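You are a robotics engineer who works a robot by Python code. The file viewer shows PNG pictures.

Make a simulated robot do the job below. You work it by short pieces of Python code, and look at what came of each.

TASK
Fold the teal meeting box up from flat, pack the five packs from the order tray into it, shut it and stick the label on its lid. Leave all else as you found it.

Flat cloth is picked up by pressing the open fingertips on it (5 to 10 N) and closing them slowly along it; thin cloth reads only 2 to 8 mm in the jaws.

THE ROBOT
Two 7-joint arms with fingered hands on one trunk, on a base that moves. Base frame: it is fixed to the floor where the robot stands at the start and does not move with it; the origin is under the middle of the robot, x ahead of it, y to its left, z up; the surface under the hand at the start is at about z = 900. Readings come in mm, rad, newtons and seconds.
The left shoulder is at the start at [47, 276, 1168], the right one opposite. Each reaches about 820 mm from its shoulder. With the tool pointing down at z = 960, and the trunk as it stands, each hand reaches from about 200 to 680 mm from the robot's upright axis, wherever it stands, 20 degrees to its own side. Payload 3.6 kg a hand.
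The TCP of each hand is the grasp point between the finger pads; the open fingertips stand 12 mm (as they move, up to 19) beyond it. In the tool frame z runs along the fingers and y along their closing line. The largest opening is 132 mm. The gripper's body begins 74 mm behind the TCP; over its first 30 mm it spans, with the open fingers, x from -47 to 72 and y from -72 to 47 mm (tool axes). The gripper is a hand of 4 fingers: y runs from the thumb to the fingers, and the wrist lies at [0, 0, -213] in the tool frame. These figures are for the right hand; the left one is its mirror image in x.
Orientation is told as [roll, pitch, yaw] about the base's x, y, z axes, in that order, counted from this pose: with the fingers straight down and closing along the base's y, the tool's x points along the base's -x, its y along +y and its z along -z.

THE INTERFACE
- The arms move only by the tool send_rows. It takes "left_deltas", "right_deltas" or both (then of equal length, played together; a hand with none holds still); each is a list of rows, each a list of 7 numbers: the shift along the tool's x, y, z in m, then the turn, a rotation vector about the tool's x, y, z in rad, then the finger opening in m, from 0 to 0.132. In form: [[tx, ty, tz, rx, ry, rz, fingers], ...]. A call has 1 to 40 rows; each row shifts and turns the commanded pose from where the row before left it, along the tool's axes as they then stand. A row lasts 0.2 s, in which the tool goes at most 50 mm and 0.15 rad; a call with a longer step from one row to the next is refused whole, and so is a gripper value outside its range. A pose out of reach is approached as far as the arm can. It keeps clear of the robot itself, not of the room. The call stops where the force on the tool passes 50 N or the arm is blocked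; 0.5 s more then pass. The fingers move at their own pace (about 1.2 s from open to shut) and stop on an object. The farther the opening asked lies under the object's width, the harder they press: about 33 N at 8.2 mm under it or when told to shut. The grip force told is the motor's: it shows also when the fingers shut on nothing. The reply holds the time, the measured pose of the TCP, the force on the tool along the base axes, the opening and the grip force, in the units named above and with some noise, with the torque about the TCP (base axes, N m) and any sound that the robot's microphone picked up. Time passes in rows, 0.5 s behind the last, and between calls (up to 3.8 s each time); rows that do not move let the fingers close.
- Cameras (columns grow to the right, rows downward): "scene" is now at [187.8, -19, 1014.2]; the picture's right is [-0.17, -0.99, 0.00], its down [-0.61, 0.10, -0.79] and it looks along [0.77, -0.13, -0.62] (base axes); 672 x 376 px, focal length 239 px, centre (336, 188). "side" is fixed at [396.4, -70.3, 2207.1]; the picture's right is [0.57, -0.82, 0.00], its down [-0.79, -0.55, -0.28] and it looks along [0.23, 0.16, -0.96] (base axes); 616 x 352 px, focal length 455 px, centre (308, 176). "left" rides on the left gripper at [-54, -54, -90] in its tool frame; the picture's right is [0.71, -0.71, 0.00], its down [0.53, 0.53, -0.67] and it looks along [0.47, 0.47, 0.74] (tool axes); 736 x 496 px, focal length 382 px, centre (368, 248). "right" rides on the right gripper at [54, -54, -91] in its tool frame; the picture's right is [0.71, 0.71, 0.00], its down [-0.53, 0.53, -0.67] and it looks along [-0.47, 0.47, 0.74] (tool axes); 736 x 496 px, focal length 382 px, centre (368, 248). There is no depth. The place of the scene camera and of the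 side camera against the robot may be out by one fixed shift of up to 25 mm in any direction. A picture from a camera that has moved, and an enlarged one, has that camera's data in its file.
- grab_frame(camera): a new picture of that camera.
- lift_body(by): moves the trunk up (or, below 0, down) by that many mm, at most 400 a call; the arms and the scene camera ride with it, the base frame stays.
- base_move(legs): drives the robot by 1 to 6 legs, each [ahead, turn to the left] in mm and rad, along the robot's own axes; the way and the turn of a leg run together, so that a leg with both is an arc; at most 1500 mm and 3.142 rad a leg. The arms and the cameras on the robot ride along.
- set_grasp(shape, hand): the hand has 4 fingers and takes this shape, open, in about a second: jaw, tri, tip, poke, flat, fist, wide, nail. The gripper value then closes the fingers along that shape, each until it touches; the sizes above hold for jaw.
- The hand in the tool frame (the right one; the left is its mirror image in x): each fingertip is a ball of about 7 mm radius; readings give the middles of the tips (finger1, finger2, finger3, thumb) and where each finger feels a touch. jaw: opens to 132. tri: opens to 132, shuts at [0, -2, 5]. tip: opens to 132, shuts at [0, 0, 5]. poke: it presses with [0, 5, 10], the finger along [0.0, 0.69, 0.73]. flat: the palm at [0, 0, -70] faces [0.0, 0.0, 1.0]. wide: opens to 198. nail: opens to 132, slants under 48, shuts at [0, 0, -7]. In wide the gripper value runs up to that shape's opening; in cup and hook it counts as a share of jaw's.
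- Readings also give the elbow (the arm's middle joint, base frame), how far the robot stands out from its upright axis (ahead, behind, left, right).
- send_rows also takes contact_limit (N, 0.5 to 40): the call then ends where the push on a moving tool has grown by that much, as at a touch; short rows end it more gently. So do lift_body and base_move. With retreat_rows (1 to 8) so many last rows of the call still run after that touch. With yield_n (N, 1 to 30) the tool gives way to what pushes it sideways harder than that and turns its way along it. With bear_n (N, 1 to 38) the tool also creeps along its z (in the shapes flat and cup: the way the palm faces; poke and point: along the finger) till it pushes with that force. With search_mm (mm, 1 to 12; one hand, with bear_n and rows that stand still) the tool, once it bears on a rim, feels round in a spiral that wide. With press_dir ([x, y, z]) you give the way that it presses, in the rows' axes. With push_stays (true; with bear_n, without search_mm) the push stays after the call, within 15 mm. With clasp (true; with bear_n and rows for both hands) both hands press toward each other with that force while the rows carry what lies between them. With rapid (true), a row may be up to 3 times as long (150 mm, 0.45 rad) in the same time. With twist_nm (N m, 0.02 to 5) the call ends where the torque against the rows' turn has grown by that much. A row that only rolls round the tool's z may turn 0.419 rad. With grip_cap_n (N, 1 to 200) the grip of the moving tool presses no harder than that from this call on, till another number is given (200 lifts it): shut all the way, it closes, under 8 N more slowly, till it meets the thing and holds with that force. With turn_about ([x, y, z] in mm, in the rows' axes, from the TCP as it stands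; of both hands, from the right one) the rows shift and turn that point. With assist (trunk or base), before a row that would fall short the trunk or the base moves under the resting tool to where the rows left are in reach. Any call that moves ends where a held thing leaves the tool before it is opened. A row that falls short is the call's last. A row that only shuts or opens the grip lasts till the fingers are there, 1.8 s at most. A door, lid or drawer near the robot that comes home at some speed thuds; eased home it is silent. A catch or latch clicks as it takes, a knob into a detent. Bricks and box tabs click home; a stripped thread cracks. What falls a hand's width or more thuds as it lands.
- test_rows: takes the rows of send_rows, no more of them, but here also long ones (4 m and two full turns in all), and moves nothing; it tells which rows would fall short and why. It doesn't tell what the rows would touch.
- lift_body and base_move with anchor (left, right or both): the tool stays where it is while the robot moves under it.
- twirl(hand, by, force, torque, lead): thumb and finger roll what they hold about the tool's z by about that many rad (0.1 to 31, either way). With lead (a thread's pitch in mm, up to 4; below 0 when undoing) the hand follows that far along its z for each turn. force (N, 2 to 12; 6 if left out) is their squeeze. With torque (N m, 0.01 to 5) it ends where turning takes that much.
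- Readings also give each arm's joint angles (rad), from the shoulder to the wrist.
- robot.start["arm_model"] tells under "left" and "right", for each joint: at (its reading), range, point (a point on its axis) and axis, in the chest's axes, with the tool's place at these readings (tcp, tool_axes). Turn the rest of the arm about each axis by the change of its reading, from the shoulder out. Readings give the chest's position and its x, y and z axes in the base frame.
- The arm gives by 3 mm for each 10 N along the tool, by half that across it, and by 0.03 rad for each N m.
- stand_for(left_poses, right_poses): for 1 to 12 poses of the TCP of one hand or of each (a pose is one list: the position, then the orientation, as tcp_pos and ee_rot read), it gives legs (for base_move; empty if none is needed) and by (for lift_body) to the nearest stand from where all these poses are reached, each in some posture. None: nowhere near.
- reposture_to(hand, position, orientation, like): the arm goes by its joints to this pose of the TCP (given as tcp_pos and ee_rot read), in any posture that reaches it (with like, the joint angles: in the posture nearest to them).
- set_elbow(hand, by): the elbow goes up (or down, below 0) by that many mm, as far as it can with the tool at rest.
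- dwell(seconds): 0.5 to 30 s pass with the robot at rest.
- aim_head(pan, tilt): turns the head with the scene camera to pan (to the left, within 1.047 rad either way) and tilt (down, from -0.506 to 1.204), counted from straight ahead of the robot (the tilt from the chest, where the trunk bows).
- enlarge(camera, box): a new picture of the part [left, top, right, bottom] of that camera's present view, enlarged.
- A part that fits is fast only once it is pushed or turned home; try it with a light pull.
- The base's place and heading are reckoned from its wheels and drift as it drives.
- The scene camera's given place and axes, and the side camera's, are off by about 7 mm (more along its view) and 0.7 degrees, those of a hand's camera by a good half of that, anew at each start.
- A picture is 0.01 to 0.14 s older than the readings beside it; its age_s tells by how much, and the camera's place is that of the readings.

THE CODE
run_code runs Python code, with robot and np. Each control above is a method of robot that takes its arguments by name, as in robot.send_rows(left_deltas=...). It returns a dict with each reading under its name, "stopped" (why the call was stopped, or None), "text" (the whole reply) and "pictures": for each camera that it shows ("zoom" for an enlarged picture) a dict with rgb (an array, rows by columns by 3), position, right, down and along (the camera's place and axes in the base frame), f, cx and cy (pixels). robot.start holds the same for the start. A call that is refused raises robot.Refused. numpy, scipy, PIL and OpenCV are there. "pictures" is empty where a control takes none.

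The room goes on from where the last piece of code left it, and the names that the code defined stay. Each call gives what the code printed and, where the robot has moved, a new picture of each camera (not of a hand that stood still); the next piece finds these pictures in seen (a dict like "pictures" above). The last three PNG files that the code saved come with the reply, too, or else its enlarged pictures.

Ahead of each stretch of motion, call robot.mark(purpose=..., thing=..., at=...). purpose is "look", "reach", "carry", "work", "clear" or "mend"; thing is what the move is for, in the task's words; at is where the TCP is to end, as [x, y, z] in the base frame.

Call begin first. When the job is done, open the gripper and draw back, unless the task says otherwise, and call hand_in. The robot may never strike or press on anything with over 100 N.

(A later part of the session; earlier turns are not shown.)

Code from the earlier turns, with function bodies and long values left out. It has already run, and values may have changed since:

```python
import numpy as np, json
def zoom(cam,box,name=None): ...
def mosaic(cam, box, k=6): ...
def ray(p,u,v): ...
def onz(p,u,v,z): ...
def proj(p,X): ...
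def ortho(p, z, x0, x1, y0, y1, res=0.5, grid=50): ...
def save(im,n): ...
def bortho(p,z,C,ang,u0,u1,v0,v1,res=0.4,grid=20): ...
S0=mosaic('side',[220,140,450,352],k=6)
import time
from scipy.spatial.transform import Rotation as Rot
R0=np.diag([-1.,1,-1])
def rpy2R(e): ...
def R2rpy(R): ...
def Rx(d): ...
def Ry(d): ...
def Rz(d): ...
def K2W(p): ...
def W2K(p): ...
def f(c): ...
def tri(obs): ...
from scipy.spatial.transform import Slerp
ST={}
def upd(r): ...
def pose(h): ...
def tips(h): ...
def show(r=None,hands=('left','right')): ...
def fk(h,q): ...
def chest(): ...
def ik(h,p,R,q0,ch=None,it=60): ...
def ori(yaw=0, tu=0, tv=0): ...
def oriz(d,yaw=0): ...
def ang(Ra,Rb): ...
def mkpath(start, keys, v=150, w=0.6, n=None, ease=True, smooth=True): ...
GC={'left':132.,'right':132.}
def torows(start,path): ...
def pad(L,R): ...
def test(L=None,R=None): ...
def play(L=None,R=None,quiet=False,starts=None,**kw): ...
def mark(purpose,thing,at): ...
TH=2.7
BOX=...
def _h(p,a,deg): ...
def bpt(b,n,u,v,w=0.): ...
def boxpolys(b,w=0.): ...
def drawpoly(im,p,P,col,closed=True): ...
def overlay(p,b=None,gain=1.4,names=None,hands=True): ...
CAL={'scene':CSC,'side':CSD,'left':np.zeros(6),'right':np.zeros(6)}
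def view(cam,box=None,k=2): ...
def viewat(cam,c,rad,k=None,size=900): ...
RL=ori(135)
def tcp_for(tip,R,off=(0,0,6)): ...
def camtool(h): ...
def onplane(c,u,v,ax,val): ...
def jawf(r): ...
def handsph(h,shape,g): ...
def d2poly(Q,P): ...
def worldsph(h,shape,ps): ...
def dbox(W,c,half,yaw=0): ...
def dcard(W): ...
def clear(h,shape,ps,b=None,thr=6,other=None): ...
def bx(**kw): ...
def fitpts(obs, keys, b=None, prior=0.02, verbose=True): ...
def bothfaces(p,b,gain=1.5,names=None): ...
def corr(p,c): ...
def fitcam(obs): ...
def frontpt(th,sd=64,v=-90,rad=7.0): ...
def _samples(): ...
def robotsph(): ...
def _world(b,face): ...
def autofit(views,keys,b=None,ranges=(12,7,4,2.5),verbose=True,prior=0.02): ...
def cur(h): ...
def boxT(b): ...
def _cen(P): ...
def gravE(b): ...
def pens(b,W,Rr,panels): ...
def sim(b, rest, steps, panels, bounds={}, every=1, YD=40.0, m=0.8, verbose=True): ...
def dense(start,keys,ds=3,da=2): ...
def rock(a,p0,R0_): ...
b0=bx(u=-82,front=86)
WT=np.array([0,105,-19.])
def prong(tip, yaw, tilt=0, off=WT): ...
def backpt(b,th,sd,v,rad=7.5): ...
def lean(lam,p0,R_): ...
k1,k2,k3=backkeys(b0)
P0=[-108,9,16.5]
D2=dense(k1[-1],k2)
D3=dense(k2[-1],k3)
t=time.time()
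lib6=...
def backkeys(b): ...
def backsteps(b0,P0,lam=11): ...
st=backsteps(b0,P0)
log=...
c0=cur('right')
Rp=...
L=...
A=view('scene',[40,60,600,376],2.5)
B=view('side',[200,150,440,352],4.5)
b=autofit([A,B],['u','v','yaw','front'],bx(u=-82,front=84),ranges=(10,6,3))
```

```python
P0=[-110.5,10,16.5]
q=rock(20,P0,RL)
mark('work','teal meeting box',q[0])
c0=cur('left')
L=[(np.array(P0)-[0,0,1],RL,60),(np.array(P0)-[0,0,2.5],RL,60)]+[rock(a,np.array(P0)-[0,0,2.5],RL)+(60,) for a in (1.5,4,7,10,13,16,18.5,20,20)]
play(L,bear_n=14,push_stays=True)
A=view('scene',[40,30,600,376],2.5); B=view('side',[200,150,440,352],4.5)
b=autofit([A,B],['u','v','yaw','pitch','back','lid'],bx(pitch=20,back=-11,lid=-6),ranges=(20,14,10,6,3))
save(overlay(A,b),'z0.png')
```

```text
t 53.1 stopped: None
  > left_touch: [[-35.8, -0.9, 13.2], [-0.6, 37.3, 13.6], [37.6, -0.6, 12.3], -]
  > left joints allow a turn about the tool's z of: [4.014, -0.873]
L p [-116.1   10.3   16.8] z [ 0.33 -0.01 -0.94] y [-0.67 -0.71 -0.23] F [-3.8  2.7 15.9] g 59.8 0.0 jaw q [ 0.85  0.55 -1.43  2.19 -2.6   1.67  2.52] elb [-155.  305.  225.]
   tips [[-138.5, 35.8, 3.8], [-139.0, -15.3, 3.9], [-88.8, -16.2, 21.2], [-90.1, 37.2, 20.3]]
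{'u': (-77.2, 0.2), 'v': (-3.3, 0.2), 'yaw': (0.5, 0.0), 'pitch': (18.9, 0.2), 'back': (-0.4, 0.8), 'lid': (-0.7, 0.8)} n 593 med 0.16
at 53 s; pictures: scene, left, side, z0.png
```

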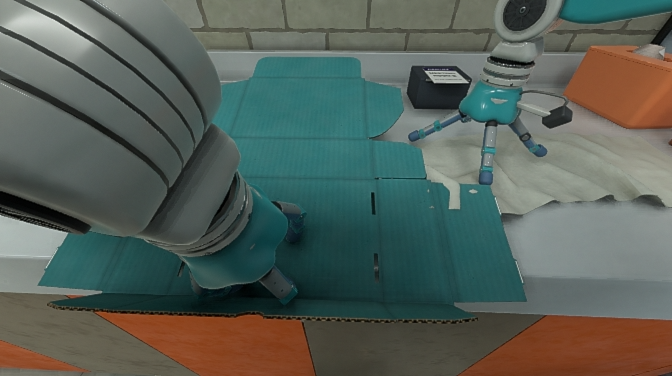

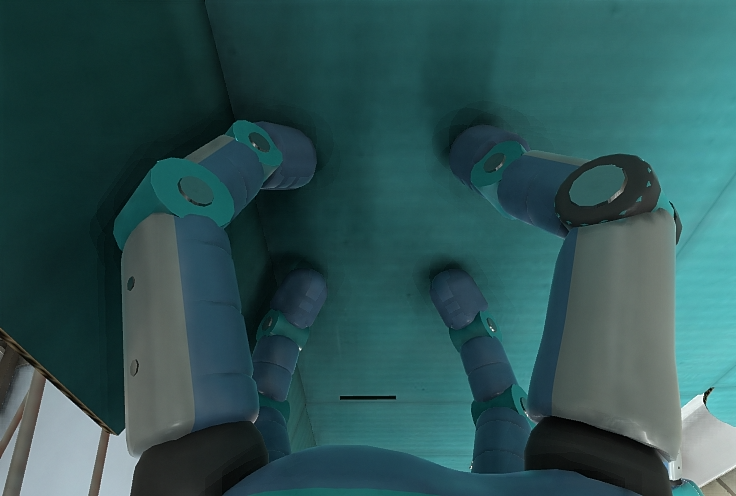

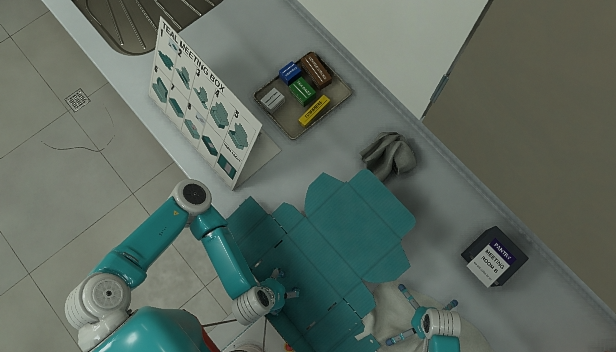

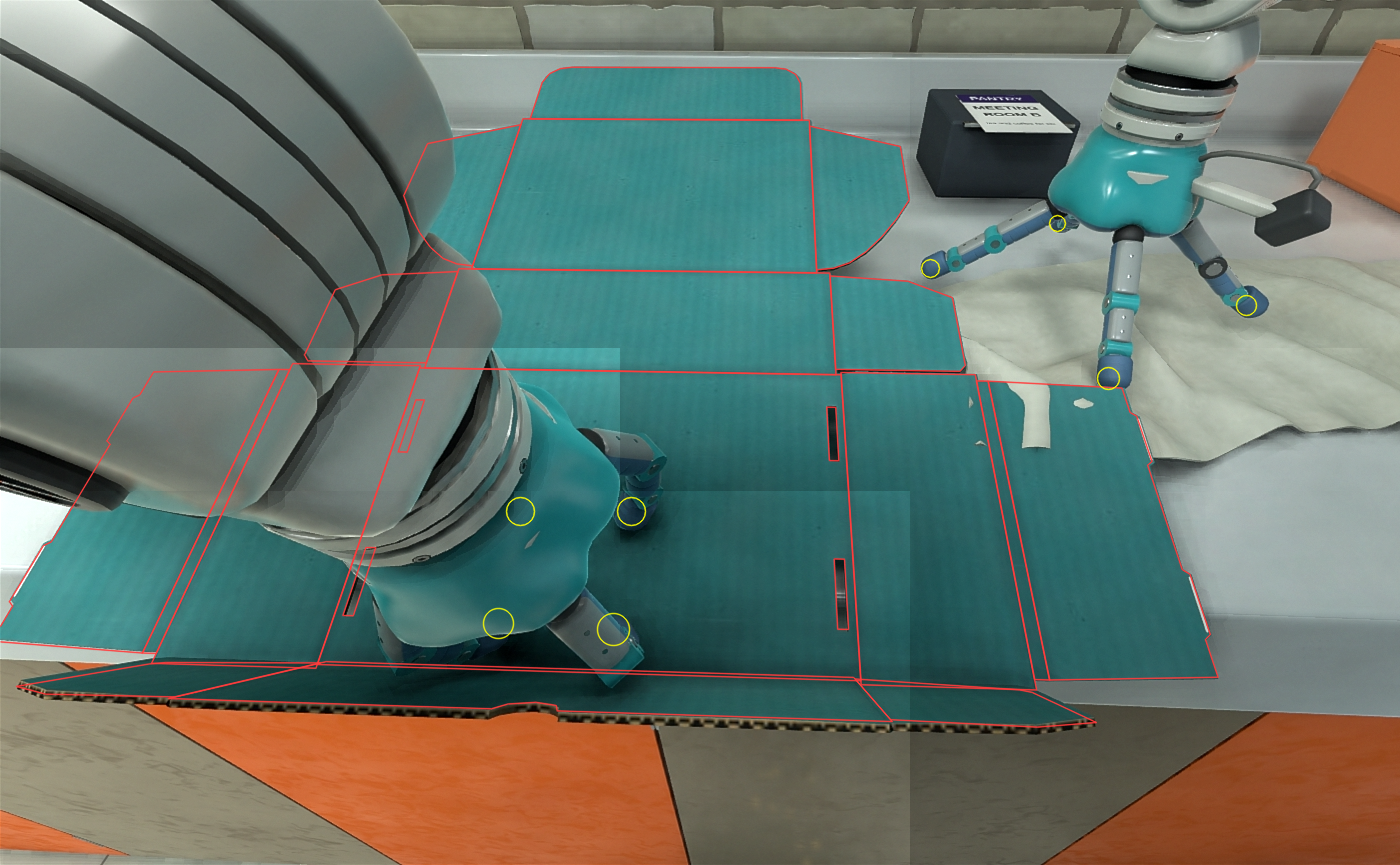

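```python
BOX.update(u=b['u'],v=b['v'],yaw=b['yaw'])
WT=np.array([0,103.3,-16.3])
def prong(tip,yaw,tilt=0):
    R=Rz(yaw)@Rx(tilt)@R0
    return (np.array(tip,float)-R@WT,R,198)
b0=bx(pitch=0)
k1=[prong([136,-165,33],-10,2),prong(backpt(b0,22,142,-130),-8,6)]
k2=[prong(backpt(b0,28,141,-122),-6,10),prong(backpt(b0,38,137,-112),-2,15),prong(backpt(b0,50,130,-103),7,18),prong(backpt(b0,64,116,-96),20,18)]
R1=mkpath(cur('right'),k1,v=70)
Pc=np.array(P0)-[0,0,3]
L2=[rock(a,Pc,RL)+(60,) for a in (19,16,13,10,7,4,1.5,0)]
R2a=mkpath(R1[-1],k2[:1],n=len(L2)); R2b=mkpath(R2a[-1],k2[1:],v=60)
for q in R1: print([c for c in clear('right','wide',q,bx(pitch=19))],end='')
print()
for q,a,th in zip(R2a,(19,16,13,10,7,4,1.5,0),np.linspace(2,28,8)): print([c for c in clear('right','wide',q,bx(pitch=a,back=th,lid=3,wR=15))],end='')
test(R=R1+R2a+R2b)
mark('work','back wall of the teal box',R2b[-1][0])
play(R=R1,quiet=True)
play(L2,R2a,quiet=True)
play([L2[-1]]*3,bear_n=28,push_stays=True)
play(R=R2b)
A=view('scene',[40,0,600,376],2.5); B=view('side',[200,150,440,352],4.5)
b=autofit([A,B],['u','v','yaw','back','lid','wR','wL','tuck'],bx(pitch=0,back=60,lid=10,wR=10),ranges=(30,20,14,10,6,3))
save(overlay(A,b),'z0.png')
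```

```text
[][][][][][('f2p', 'wR', 0.4)][('f2p', 'wR', -4.1)]
[][][][('f2p', 'wR', 0.7)][('f2p', 'wR', -4.9)][('f2p', 'wR', -8.8)][('f2m', 'wR', -11.0)][('f2p', 'wR', -10.0)]TEST every row is in reach
right fingertips at the last pose, as now bent (base frame): [[423.0, -230.0, 971.0], [517.0, -121.0, 1003.0], [630.0, -209.0, 970.0], [537.0, -320.0, 940.0]]
t 58.9 stopped: None
  > left_touch: [[-36.8, -1.2, 12.8], [-1.5, 37.1, 12.3], [35.5, -0.2, 13.6], [0.5, -38.6, 11.9]]
  > right_touch: [-, [4.4, 106.6, -24.0], -, -]
  > left joints allow a turn about the tool's z of: [5.76, -1.047]
L p [-109.7    9.4   16. ] z [ 0.01 -0.   -1.  ] y [-0.71 -0.71 -0.01] F [ 0.7 -0.3 27.4] g 59.3 0.1 jaw q [ 0.87  0.55 -1.26  2.01 -2.18  1.61  2.32] elb [-148.  299.  233.]
   tips [[-135.7, 35.5, 10.4], [-135.5, -16.3, 11.0], [-83.9, -15.7, 11.0], [-83.8, 35.0, 11.4]]
t 60.6 stopped: None
  > left_touch: [[-36.0, -0.4, 13.2], [-0.5, 36.8, 13.7], [36.5, -0.8, 12.9], [0.0, -41.4, 12.0]]
  > right_touch: [-, [4.2, 112.1, -20.4], -, -]
  > right joints allow a turn about the tool's z of: [4.189, -1.745]
R p [  90.7 -184.4   58.1] z [-0.11  0.3  -0.95] y [-0.32  0.89  0.31] F [ 3.8  0.3 -0.5] g 196.5 0.0 wide q [ 1.18  0.53 -1.23  1.17  1.61 -1.26 -1.14] elb [ -94. -440.  316.]
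   tips [[-5.3, -224.1, 73.8], [59.0, -96.0, 109.6], [190.8, -154.0, 73.9], [125.4, -284.2, 43.1]]
{'u': (-76.5, 0.2), 'v': (-2.7, 0.2), 'yaw': (0.9, 0.1), 'back': (62.2, 0.4), 'lid': (8.3, 0.6), 'wR': (12.2, 1.3), 'wL': (-0.1, 1.0), 'tuck': (0.2, 1.3)} n 642 med 0.24
at 61 s; pictures: scene, right, left, side, z0.png
```

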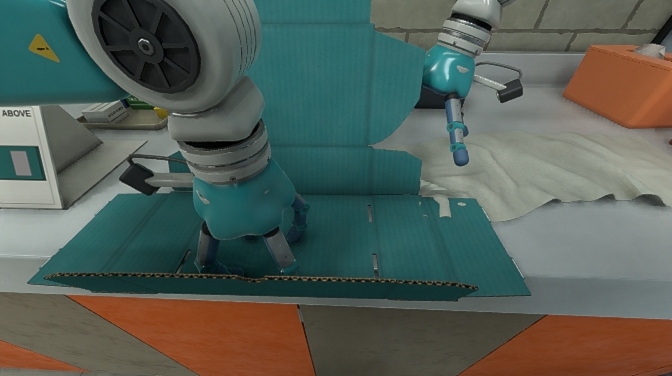

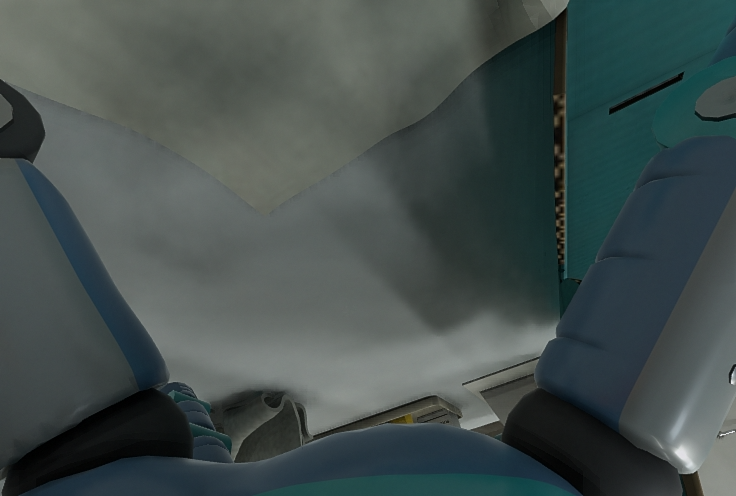

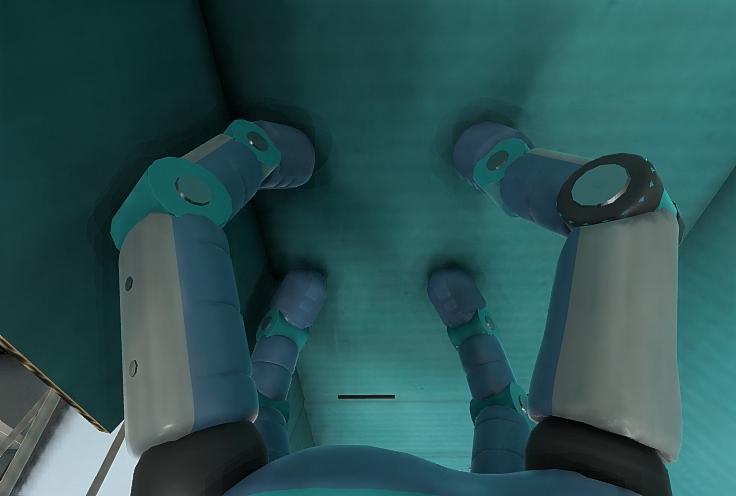

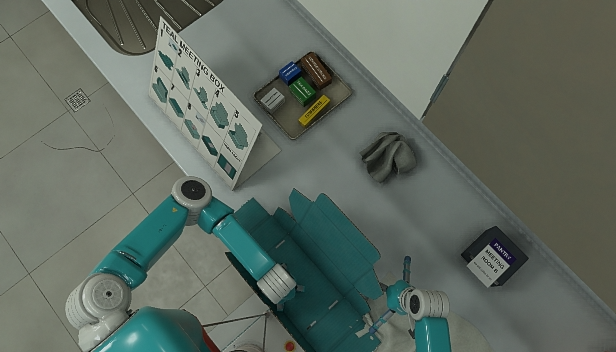

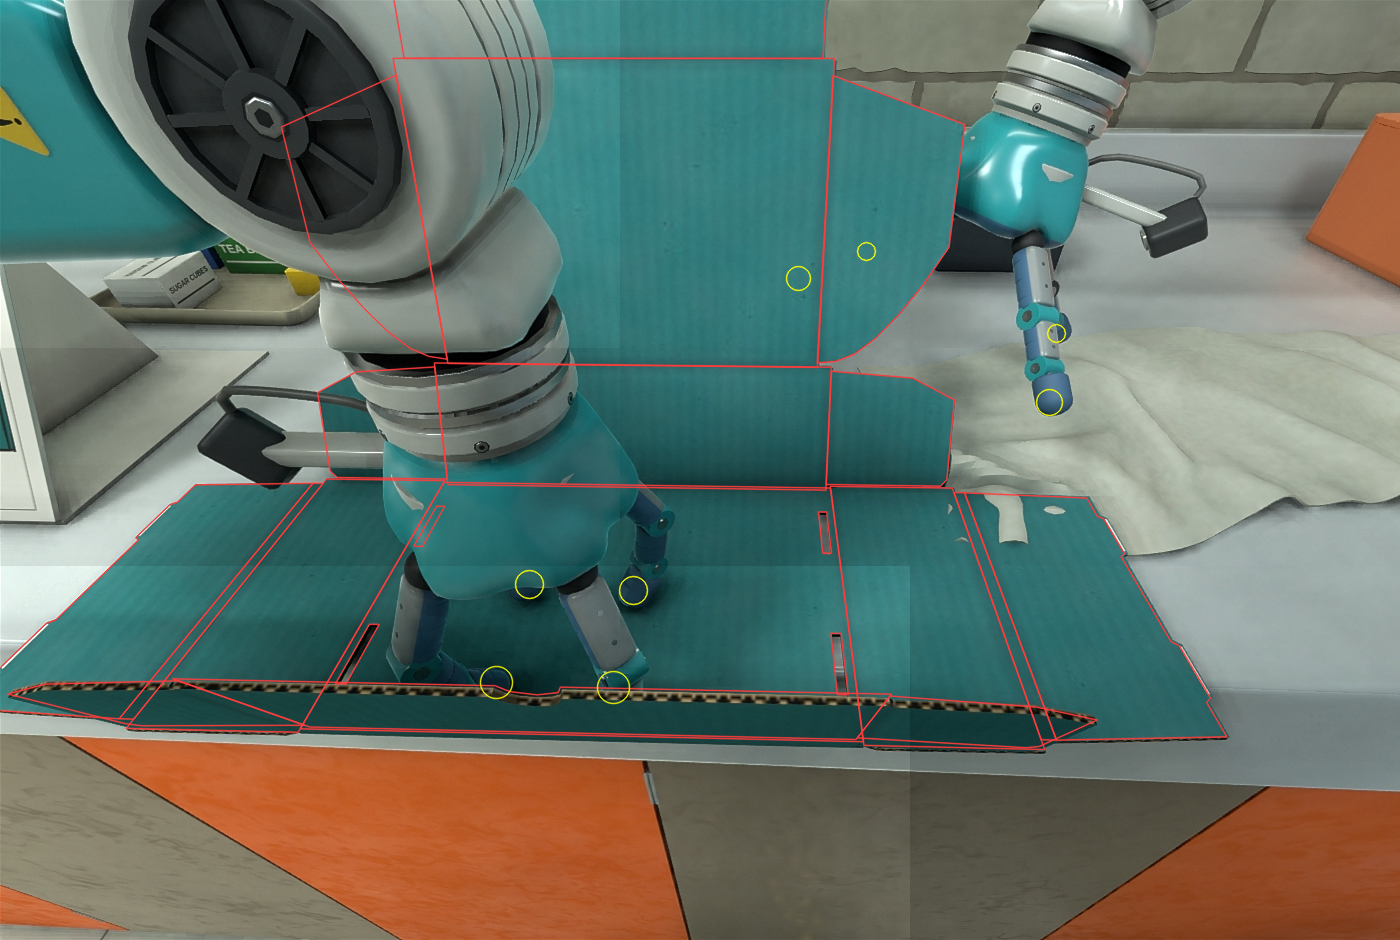

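```python
BOX.update(b)
b0=bx(pitch=0)
k3=[prong(backpt(b0,77,96,-84),34,14),prong(backpt(b0,88,74,-72),45,8),prong(backpt(b0,98,60,-62),50,3),prong(backpt(b0,110,57,-58),50,0),prong(backpt(b0,121,56,-58),50,0),prong(backpt(b0,132,55,-58),50,0)]
c0=cur('left'); print(c0[0])
L=[lean(a,c0[0],RL)+(60,) for a in (1.5,4.5,8,10.5,10.5)]
R3=mkpath(cur('right'),k3,v=50)
test(L,R3)
print(clear('right','wide',k3[-1],bx(back=131,lid=-55),other=('left','jaw',L[-1])), clear('right','wide',k3[1],bx(back=88,lid=2)))
mark('work','back wall of the teal box',k3[-1][0])
play(L,bear_n=30,push_stays=True)
play(R=R3+[R3[-1]])
A=view('scene',[40,0,600,376],2.5); B=view('side',[200,150,440,352],4.5)
b=autofit([A,B],['u','v','yaw','back','lid','wR','wL','tuck'],bx(back=128,lid=-52),ranges=(20,14,10,6,3))
save(overlay(A,b),'z0.png')
```

```text
[-109.68    9.72    7.45]
TEST every row is in reach
left fingertips at the last pose, as now bent (base frame): [[361.0, 58.0, 908.0], [348.0, 8.0, 907.0], [398.0, -4.0, 898.0], [412.0, 47.0, 898.0]]
right fingertips at the last pose, as now bent (base frame): [[418.0, -208.0, 947.0], [440.0, -62.0, 948.0], [586.0, -86.0, 946.0], [564.0, -232.0, 949.0]]
[('f2T', 'back', -1.5)] [('f2T', 'back', -1.5), ('f2T', 'lid', -2.4)]
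t 62.1 stopped: None
  > left_touch: [-, -, [35.6, -4.1, 12.3], [3.5, -39.5, 12.0]]
  > right_touch: [-, [3.6, 111.8, -19.1], -, -]
  > left joints allow a turn about the tool's z of: [5.236, -1.047]
L p [-107.6   10.8   18.5] z [-0.15  0.   -0.99] y [-0.7  -0.7   0.11] F [-1.2 -1.4 33.1] g 61.8 0.1 jaw q [ 0.89  0.53 -1.21  1.88 -1.99  1.62  2.21] elb [-142.  291.  239.]
   tips [[-134.0, 36.8, 18.1], [-133.9, -14.8, 17.7], [-82.1, -15.8, 9.0], [-81.4, 37.8, 9.8]]
t 65.0 stopped: None
  > left_touch: [-, -, [36.7, -3.7, 13.0], [4.4, -40.1, 11.8]]
  > right_touch: [-, [4.2, 112.6, -20.7], -, -]
  > right joints allow a turn about the tool's z of: [4.712, -1.745]
R p [  51.6 -126.6   34.3] z [-0.02  0.02 -1.  ] y [-0.77  0.64  0.03] F [ 5.8 -3.1  8.1] g 196.6 0.1 wide q [ 1.27  0.33 -1.4   1.22  1.39 -1.33 -1.3 ] elb [ -84. -374.  319.]
   tips [[-14.8, -206.4, 50.6], [-28.3, -59.8, 57.0], [118.8, -46.7, 51.0], [132.0, -195.0, 49.8]]
{'u': (-76.1, 0.2), 'v': (-2.8, 0.3), 'yaw': (0.9, 0.1), 'back': (125.2, 0.5), 'lid': (-48.4, 1.1), 'wR': (6.1, 1.8), 'wL': (1.0, 2.1), 'tuck': (-25.2, 4.6)} n 491 med 0.52
at 65 s; pictures: scene, right, left, side, z0.png
```

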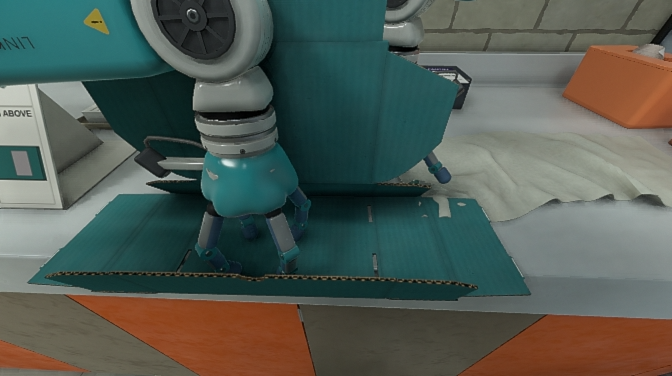

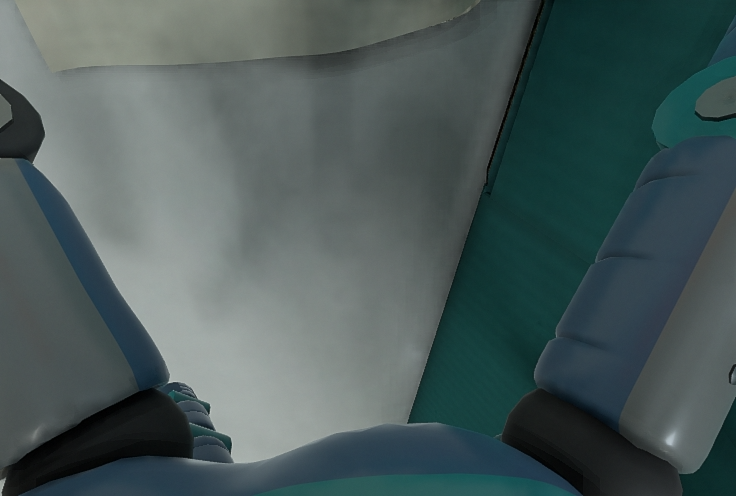

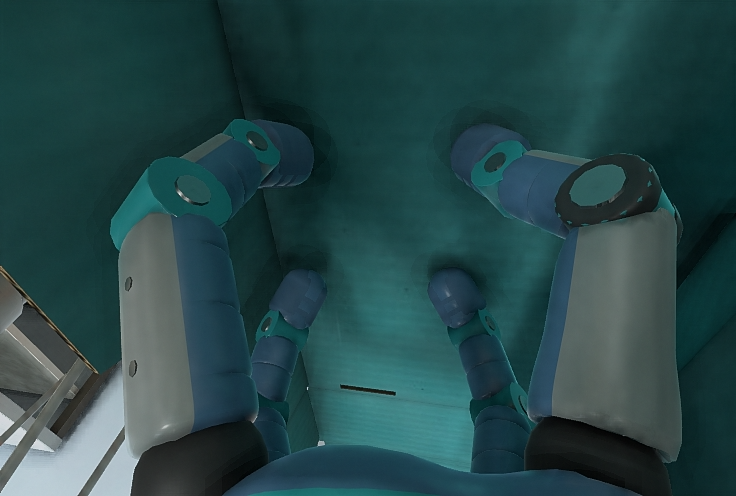

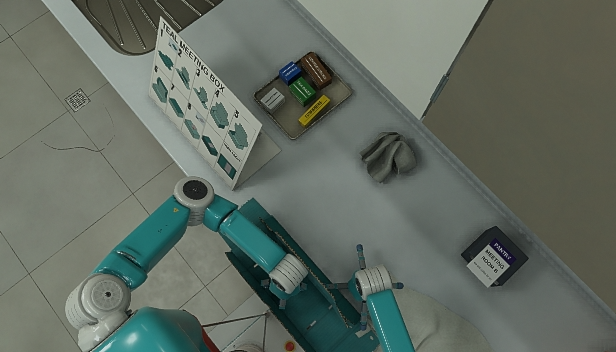

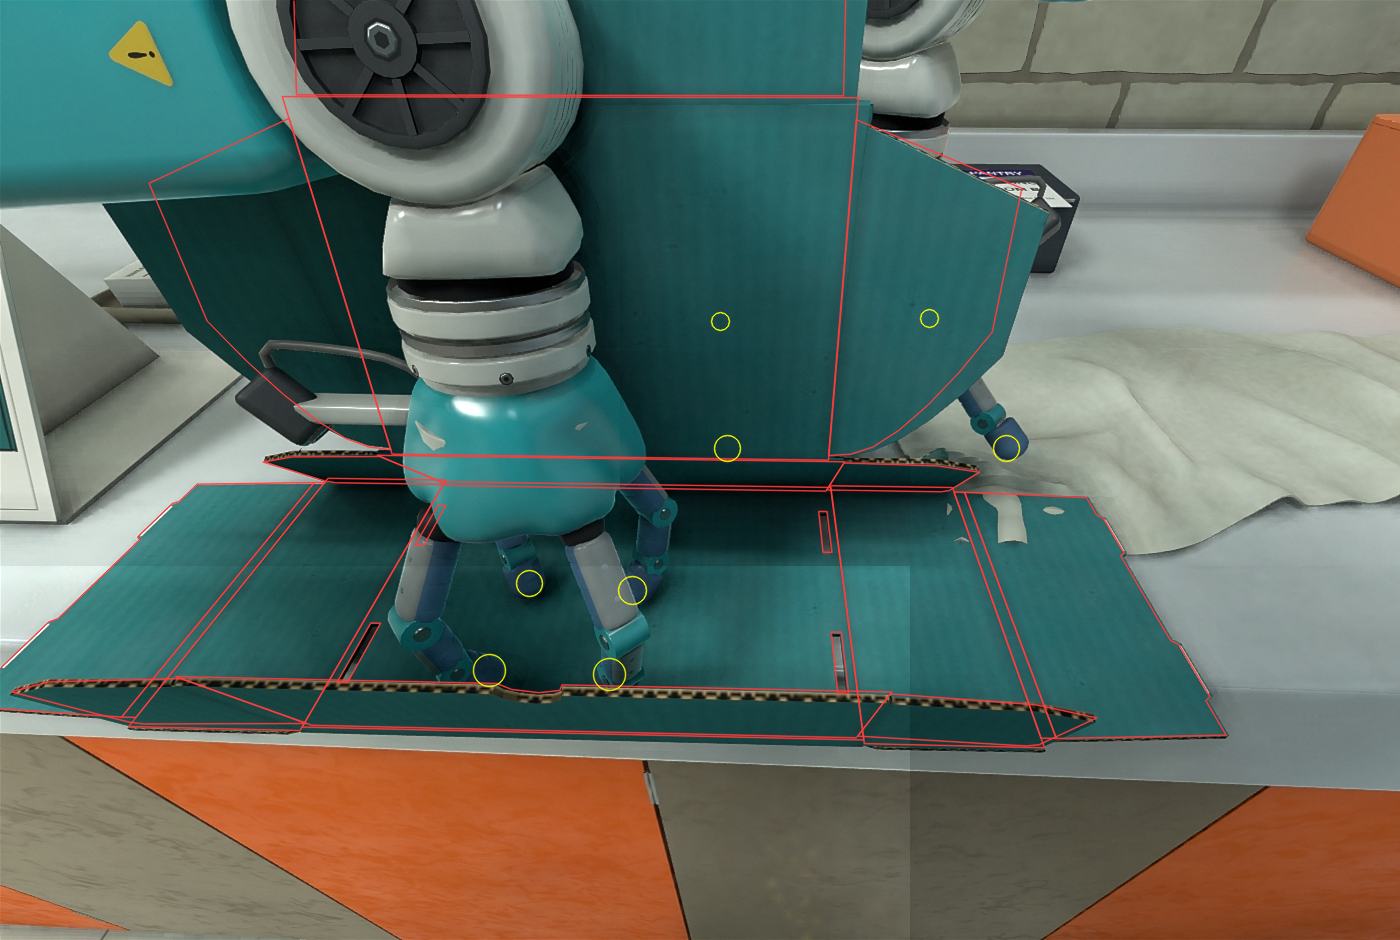

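```python
b=autofit([A,B],['u','v','yaw','back','lid','wR','wL','tuck'],dict(b,lid=-40,tuck=0,wR=12),ranges=(14,10,6,3))
R3=mkpath(cur('right'),[prong(backpt(b0,141,55,-58),50,0)],v=25)
play(R=R3+[R3[-1]])
A=view('scene',[40,0,600,376],2); B=view('side',[200,150,440,352],4)
b=autofit([A,B],['u','v','yaw','back','lid','wR','wL','tuck'],dict(b,back=133,lid=b['lid']-9),ranges=(14,10,6,3))
R4=mkpath(cur('right'),[prong(backpt(b0,120,55,-58),50,0),prong(backpt(b0,100,55,-60),50,0),prong(backpt(b0,86,52,-66,16),50,0)],v=60)
test(R=R4)
mark('clear','back wall of the teal box',R4[-1][0])
play(R=R4+[R4[-1]])
A=view('scene',[40,0,600,376],2.5); B=view('side',[200,150,440,352],4.5)
b=autofit([A,B],['u','v','yaw','back','lid','wR','wL','tuck','eBL','eBR'],dict(b,back=90,lid=-18),ranges=(30,20,14,10,6,3))
save(overlay(A,b),'z0.png'); save(overlay(B,b),'z1.png')
```

```text
{'u': (-76.1, 0.2), 'v': (-2.7, 0.3), 'yaw': (0.9, 0.1), 'back': (124.9, 0.5), 'lid': (-35.2, 1.5), 'wR': (9.5, 3.1), 'wL': (-2.0, 1.7), 'tuck': (-19.4, 4.8)} n 556 med 0.45
t 66.3 stopped: None
  > left_touch: [-, -, [35.6, -3.4, 12.8], [4.1, -35.1, 10.7]]
  > right_touch: [-, [2.8, 111.6, -18.9], -, -]
  > right joints allow a turn about the tool's z of: [4.712, -1.745]
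R p [  43.4 -127.3   30.1] z [-0.02  0.01 -1.  ] y [-0.76  0.65  0.02] F [ 5.5 -3.5  7.3] g 196.6 0.1 wide q [ 1.27  0.33 -1.43  1.25  1.39 -1.32 -1.26] elb [ -82. -372.  323.]
   tips [[-23.9, -206.2, 47.0], [-35.8, -59.4, 51.9], [111.5, -47.9, 46.2], [123.0, -196.4, 46.6]]
{'u': (-76.1, 0.2), 'v': (-2.9, 0.4), 'yaw': (0.9, 0.1), 'back': (132.8, 0.7), 'lid': (-46.0, 1.8), 'wR': (9.2, 3.6), 'wL': (-1.9, 2.0), 'tuck': (-16.8, 5.5)} n 514 med 0.51
TEST every row is in reach
right fingertips at the last pose, as now bent (base frame): [[466.0, -226.0, 952.0], [488.0, -80.0, 955.0], [634.0, -104.0, 951.0], [612.0, -250.0, 953.0]]
t 69.1 stopped: None
  > left_touch: [-, -, [35.6, -4.2, 13.2], [4.2, -39.9, 12.4]]
  > right joints allow a turn about the tool's z of: [4.538, -1.396]
R p [ 101.1 -133.7   34.5] z [-0.  0. -1.] y [-0.77  0.64  0.  ] F [ 0.8 -0.2  0.1] g 196.1 0.0 wide q [ 1.31  0.24 -1.39  0.93  1.42 -1.32 -1.49] elb [ -81. -342.  327.]
   tips [[34.3, -213.1, 50.9], [21.1, -67.2, 52.2], [168.2, -53.6, 51.1], [181.0, -201.9, 53.2]]
{'u': (-76.2, 0.2), 'v': (-2.6, 0.3), 'yaw': (0.9, 0.1), 'back': (89.0, 0.7), 'lid': (-21.9, 1.0), 'wR': (10.7, 2.9), 'wL': (-1.0, 1.6), 'tuck': (-0.7, 2.0), 'eBL': (-0.0, 100.0), 'eBR': (-0.5, 1.4)} n 576 med 0.46
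at 69 s; pictures: scene, right, side, z0.png, z1.png
```

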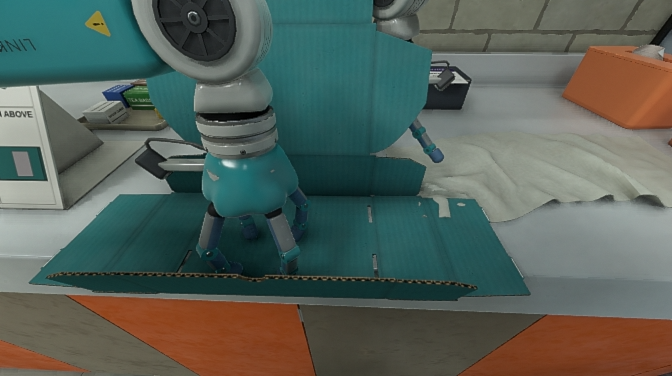

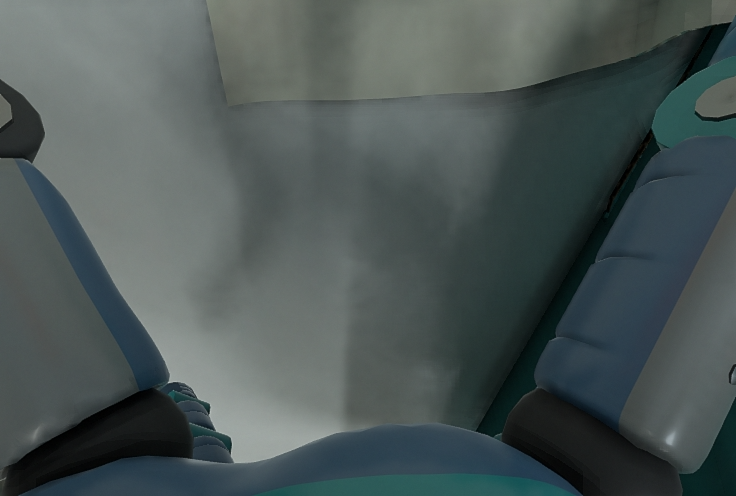

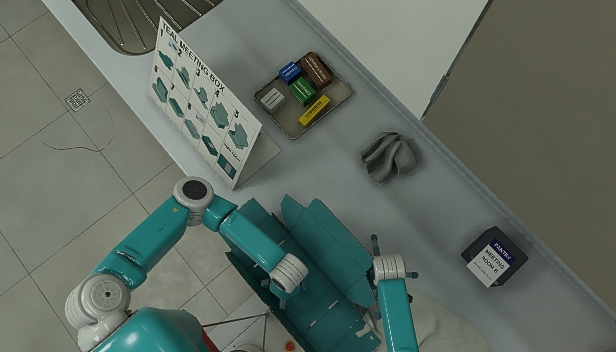

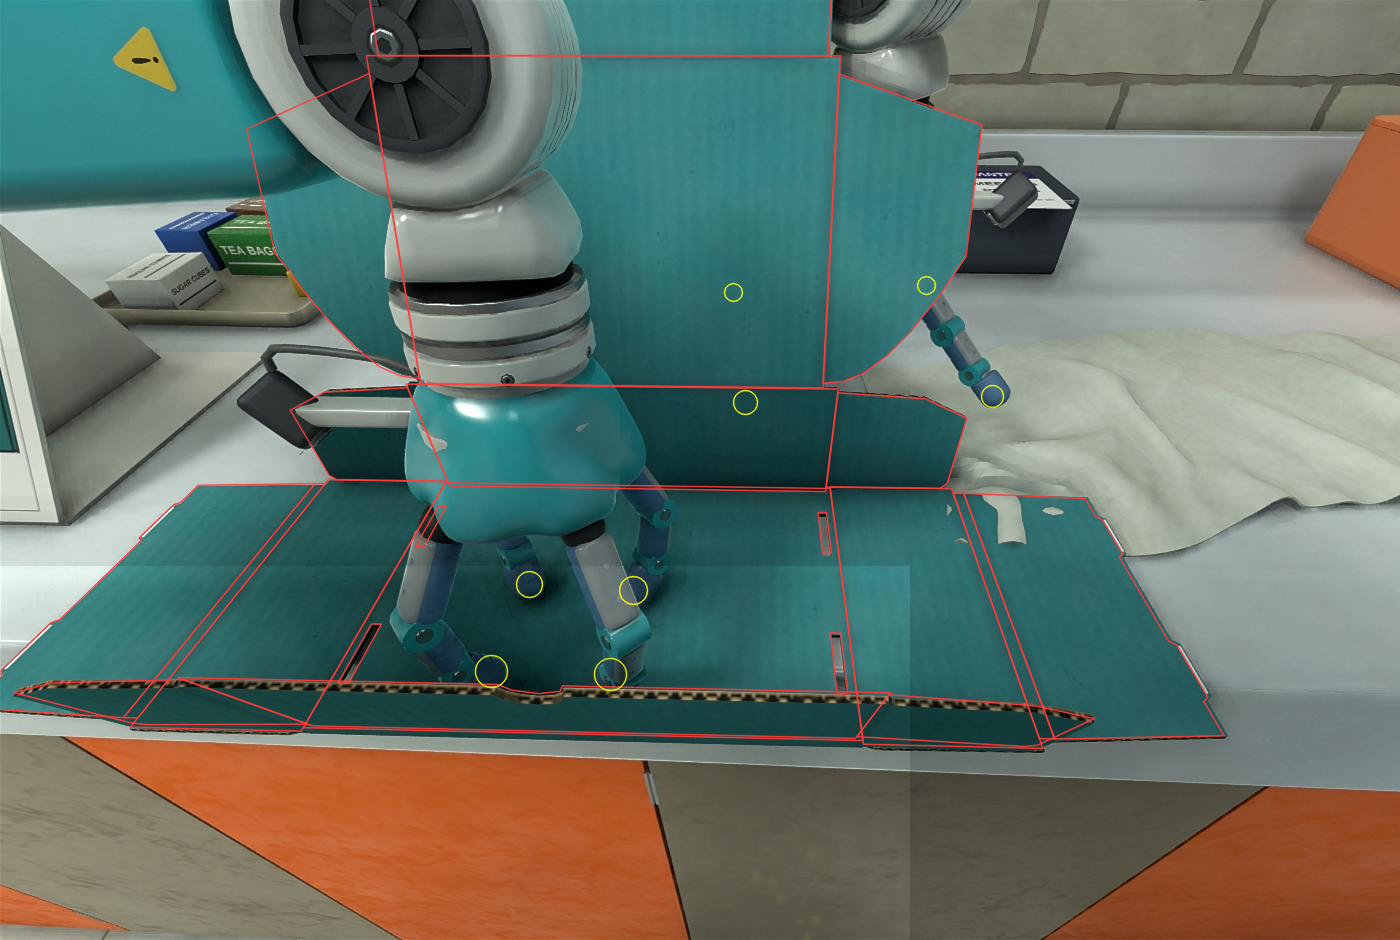

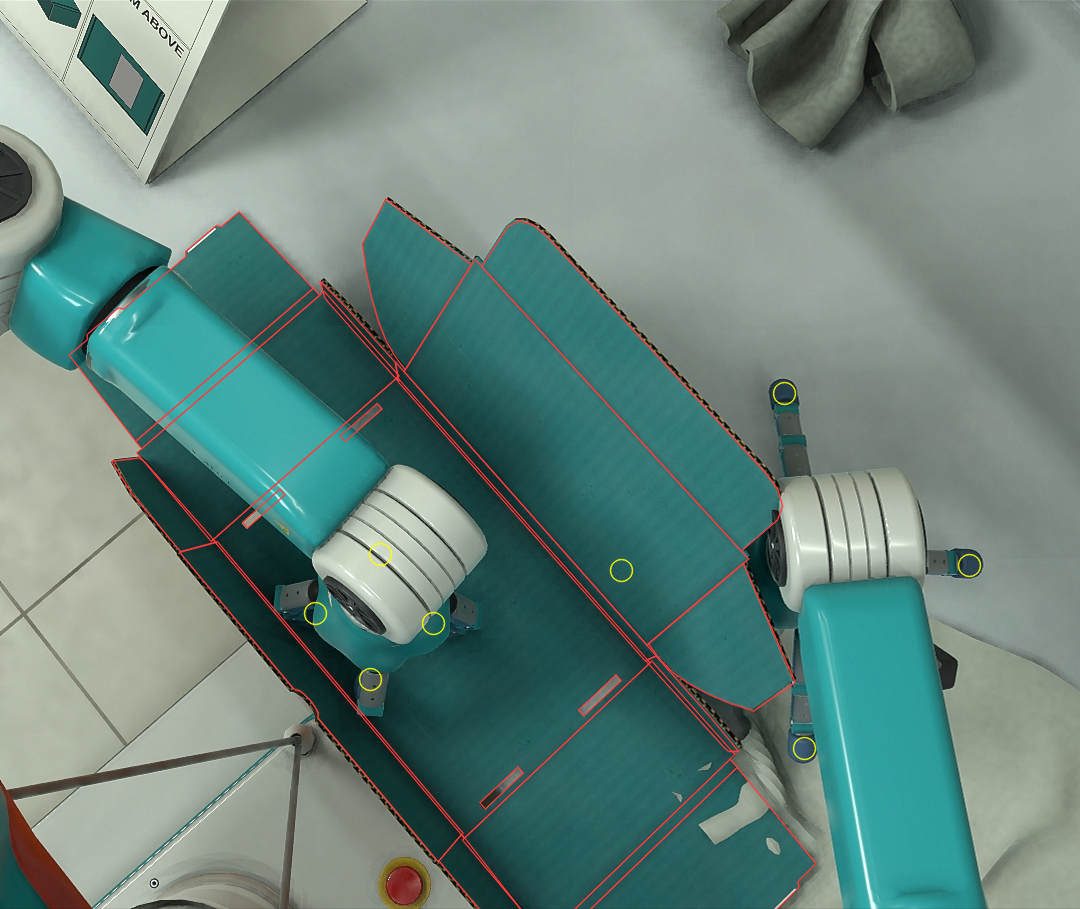

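```python
BOX.update(b)
def boxortho(p,b,u0,u1,v0,v1,res,z=5.5):
    c=K2W([b['u'],b['v'],0]); return bortho(p,900+z,c,np.radians(-14+b['yaw']),u0,u1,v0,v1,res=res,grid=10)
Sn=view('side',[320,285,390,345],10)
a0=boxortho(corr(S0,CAL['side']),dict(u=4.3,v=0,yaw=0),10,130,-300,-170,0.2); a1=boxortho(Sn,BOX,10,130,-300,-170,0.2)
save(np.hstack([a0,a1]),'z0.png')
D=view('scene',[400,150,520,230],11); save(overlay(D,False,hands=False),'z1.png')
```

```text
at 69 s; pictures: z0.png, z1.png
```

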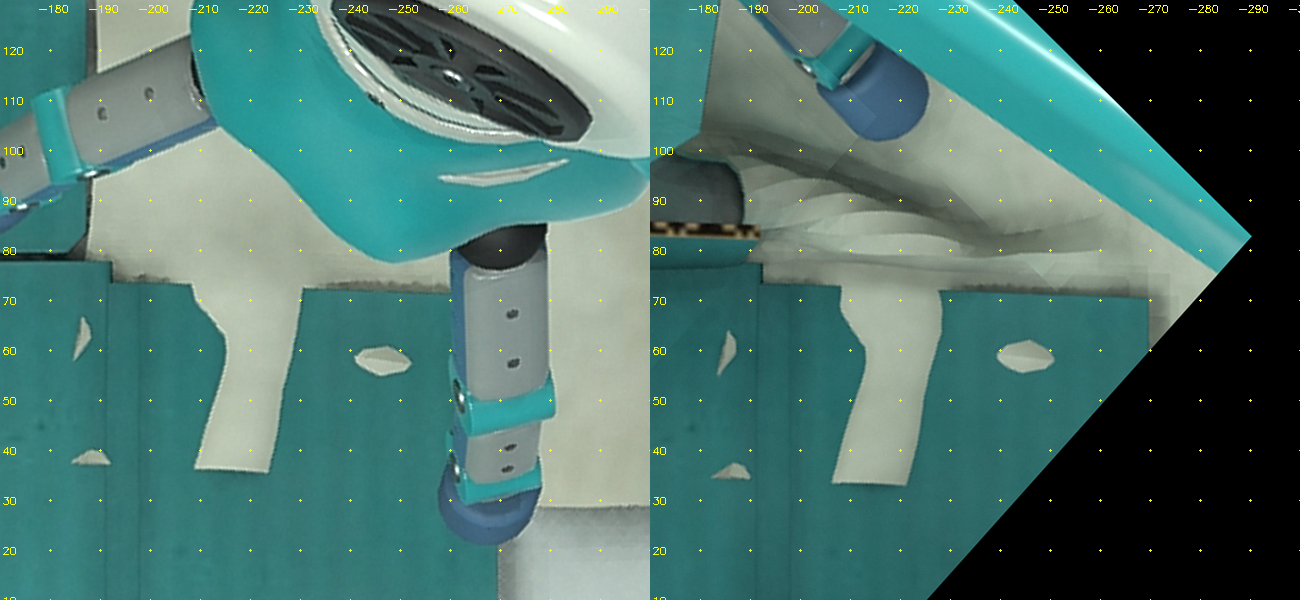

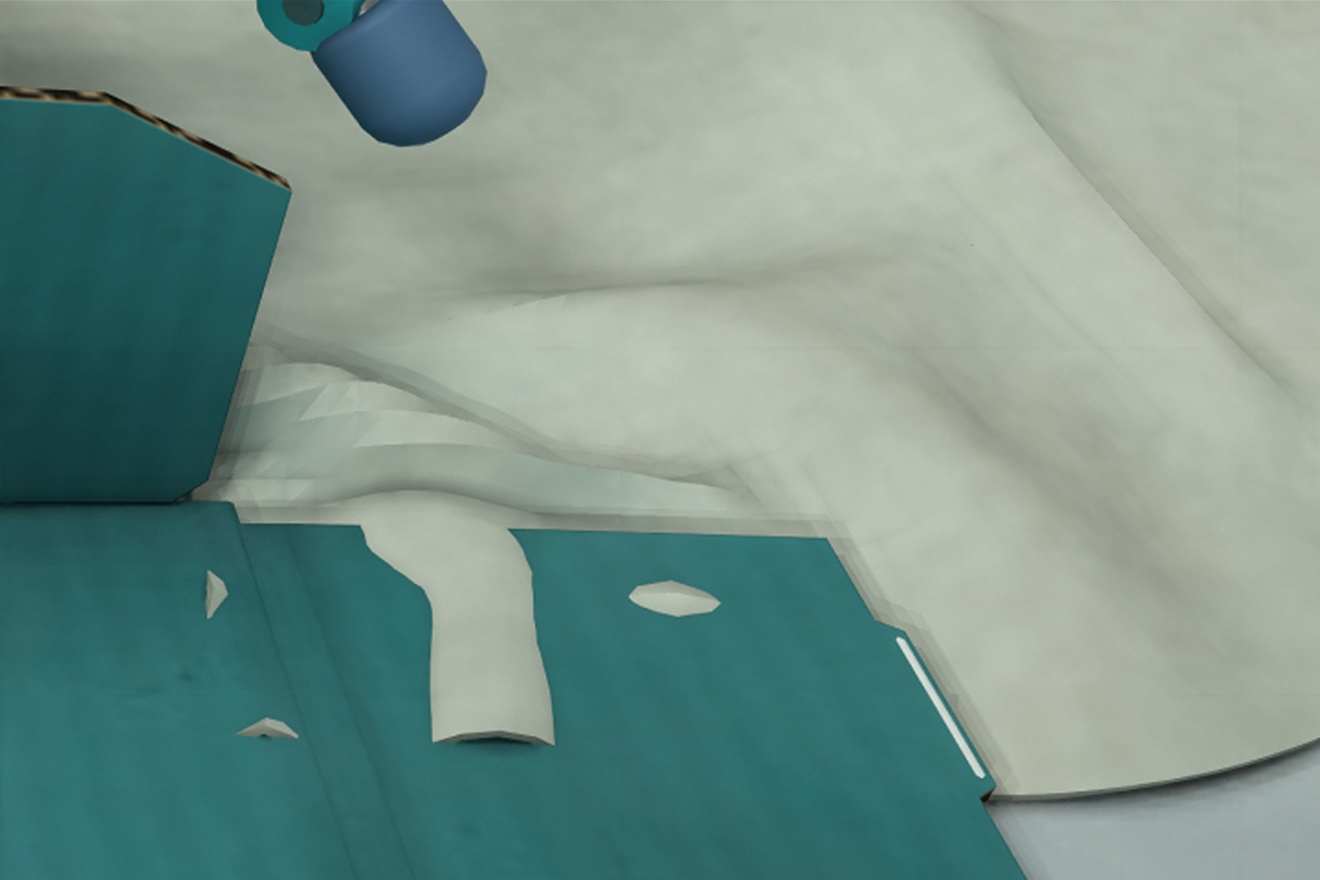

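```python
c0=cur('right')
R1=mkpath(c0,[(c0[0]+[8,-50,6],c0[1],198),([105,-262,62],ori(45),198)],v=110)
for q in R1: print(clear('right','wide',q),end='')
L1=mkpath(cur('left'),[([-105,13,24],Ry(6)@RL,62,40),([-78,38,25],RL,78),([-73,42,18],RL,80,30)],v=70,n=len(R1))
for q in L1: print([c for c in clear('left','jaw',q) if c[1] not in('floor','counter')],end='')
mark('mend','cloth caught on the teal box',[62,-252,14])
play(L1,R1,quiet=True)
play([L1[-1]]*4,bear_n=22,push_stays=True)
r=upd(robot.set_grasp(shape='jaw',hand='right')); GC['right']=132
R2=mkpath(cur('right'),[([70,-255,45],ori(45),105),([62,-252,24],ori(45),100)],v=80)
for q in R2: print(clear('right','jaw',q),end='')
play(R=R2,quiet=True)
R3=mkpath(cur('right'),[([62,-252,9],ori(45),100)],v=15,ease=False)
play(R=R3,contact_limit=5)
```

```text
[('wrist', 'tuck', 1.6)][][][][][][][][][][][][][][][]t 73.3 stopped: None
  > left_touch: [[-49.4, -0.7, 12.1], [-0.3, 46.5, 13.3], [45.1, -1.0, 12.1], [0.5, -50.2, 11.3]]
  > left joints allow a turn about the tool's z of: [5.411, -1.222]
L p [-73.9  42.2  16. ] z [-0. -0. -1.] y [-0.71 -0.71  0.  ] F [-3.2  3.  20.5] g 79.2 0.1 jaw q [ 0.88  0.64 -1.22  1.93 -2.11  1.56  2.18] elb [-148.  323.  248.]
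   tips [[-107.7, 75.8, 11.3], [-106.0, 10.0, 10.6], [-43.4, 12.0, 10.5], [-40.3, 75.5, 10.4]]
[][][][][]t 78.2 stopped: stopped in row 6 (right hand): the force on the tool changed by as much as was asked; the commanded pose now lies on the row's line, as far along as the tool got
  > left_touch: [[-49.2, -0.6, 12.9], [0.3, 48.0, 12.6], [49.6, 0.0, 12.7], -]
  > right joints allow a turn about the tool's z of: [5.061, -1.571]
  > stopped in row 6 (right hand): the force on the tool changed by as much as was asked; the commanded pose now lies on the row's line, as far along as the tool got
R p [  63.7 -250.8   13.4] z [-0. -0. -1.] y [-0.7   0.71  0.  ] F [ 0.8  0.1 -0.1] g 99.0 0.1 jaw q [ 1.17  0.63 -1.41  1.4   1.34 -1.27 -1.32] elb [-100. -468.  318.]
   tips [[23.4, -289.6, 8.4], [24.0, -209.9, 8.0], [103.8, -211.0, 8.0], [104.0, -291.5, 7.0]]
at 78 s; pictures: scene, right, left, side
```

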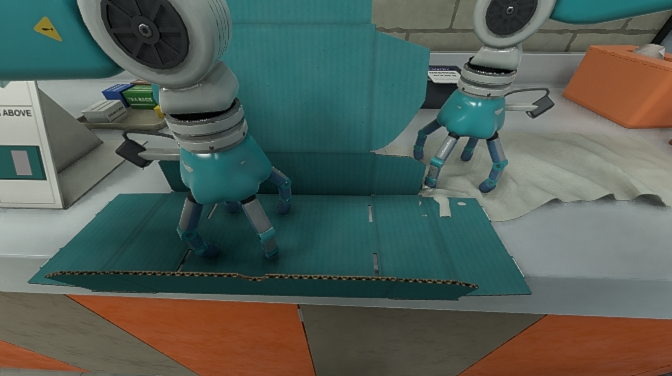

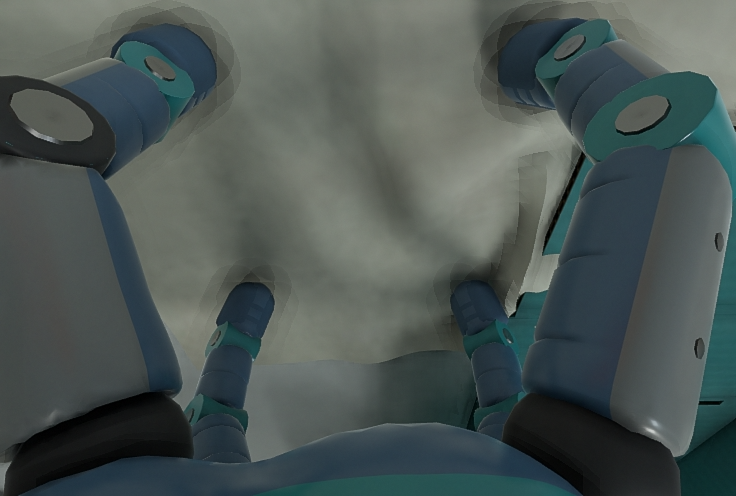

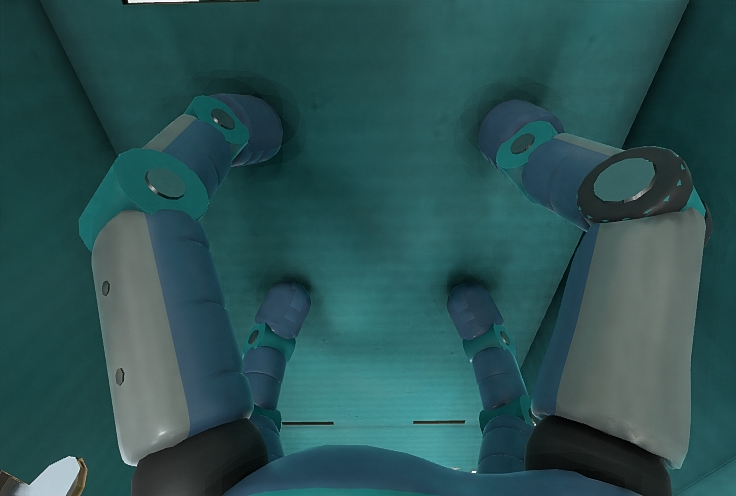

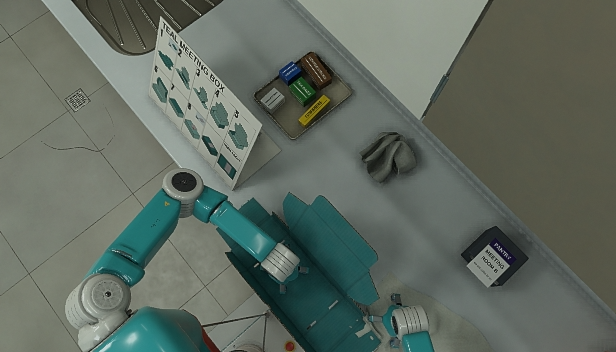

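```python
p,R,g=cur('right')
play(R=[(p,R,gg) for gg in (100,100,90,80,70,60,50,40,30,20,10,0,0,0)],bear_n=6,grip_cap_n=15)
save(view('right',None,1.5)['rgb'],'z0.png')
p,R,g=cur('right')
R2=mkpath(cur('right'),[([p[0]+8,p[1],21],R,0),([p[0]+84,p[1]-12,21],R,0)],v=50)
play(R=R2+[R2[-1]])
D=view('scene',[380,100,620,260],6); save(overlay(D,False,hands=False),'z1.png')
```

```text
t 83.7 stopped: None
  > left_touch: [[-49.5, -0.3, 11.5], [-0.4, 48.3, 11.5], [51.3, 0.0, 12.1], -]
  > right joints allow a turn about the tool's z of: [5.061, -1.571]
R p [  64.3 -251.6    9.6] z [-0. -0. -1.] y [-0.7   0.71 -0.  ] F [-1.8 -0.2  8.3] g 21.3 14.8 jaw q [ 1.16  0.62 -1.41  1.39  1.34 -1.26 -1.32] elb [ -99. -470.  318.]
   tips [[57.9, -258.2, 8.7], [57.8, -245.5, 8.8], [70.8, -245.4, 8.7], [70.7, -258.7, 8.7]]
t 86.5 stopped: None
  > left_touch: [[-48.9, -0.5, 11.9], [-0.7, 48.9, 13.7], [48.9, -0.4, 13.2], -]
  > right joints allow a turn about the tool's z of: [4.712, -1.222]
R p [ 147.  -263.5   19.7] z [-0. -0. -1.] y [-0.7   0.71  0.  ] F [0.4 0.2 0.4] g 16.8 14.6 jaw q [ 1.23  0.44 -1.35  0.88  1.43 -1.29 -1.68] elb [ -85. -411.  318.]
   tips [[140.9, -269.4, 17.9], [141.5, -257.2, 17.5], [153.4, -257.1, 17.2], [154.2, -270.2, 16.5]]
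at 87 s; pictures: scene, right, left, side, z0.png, z1.png
```

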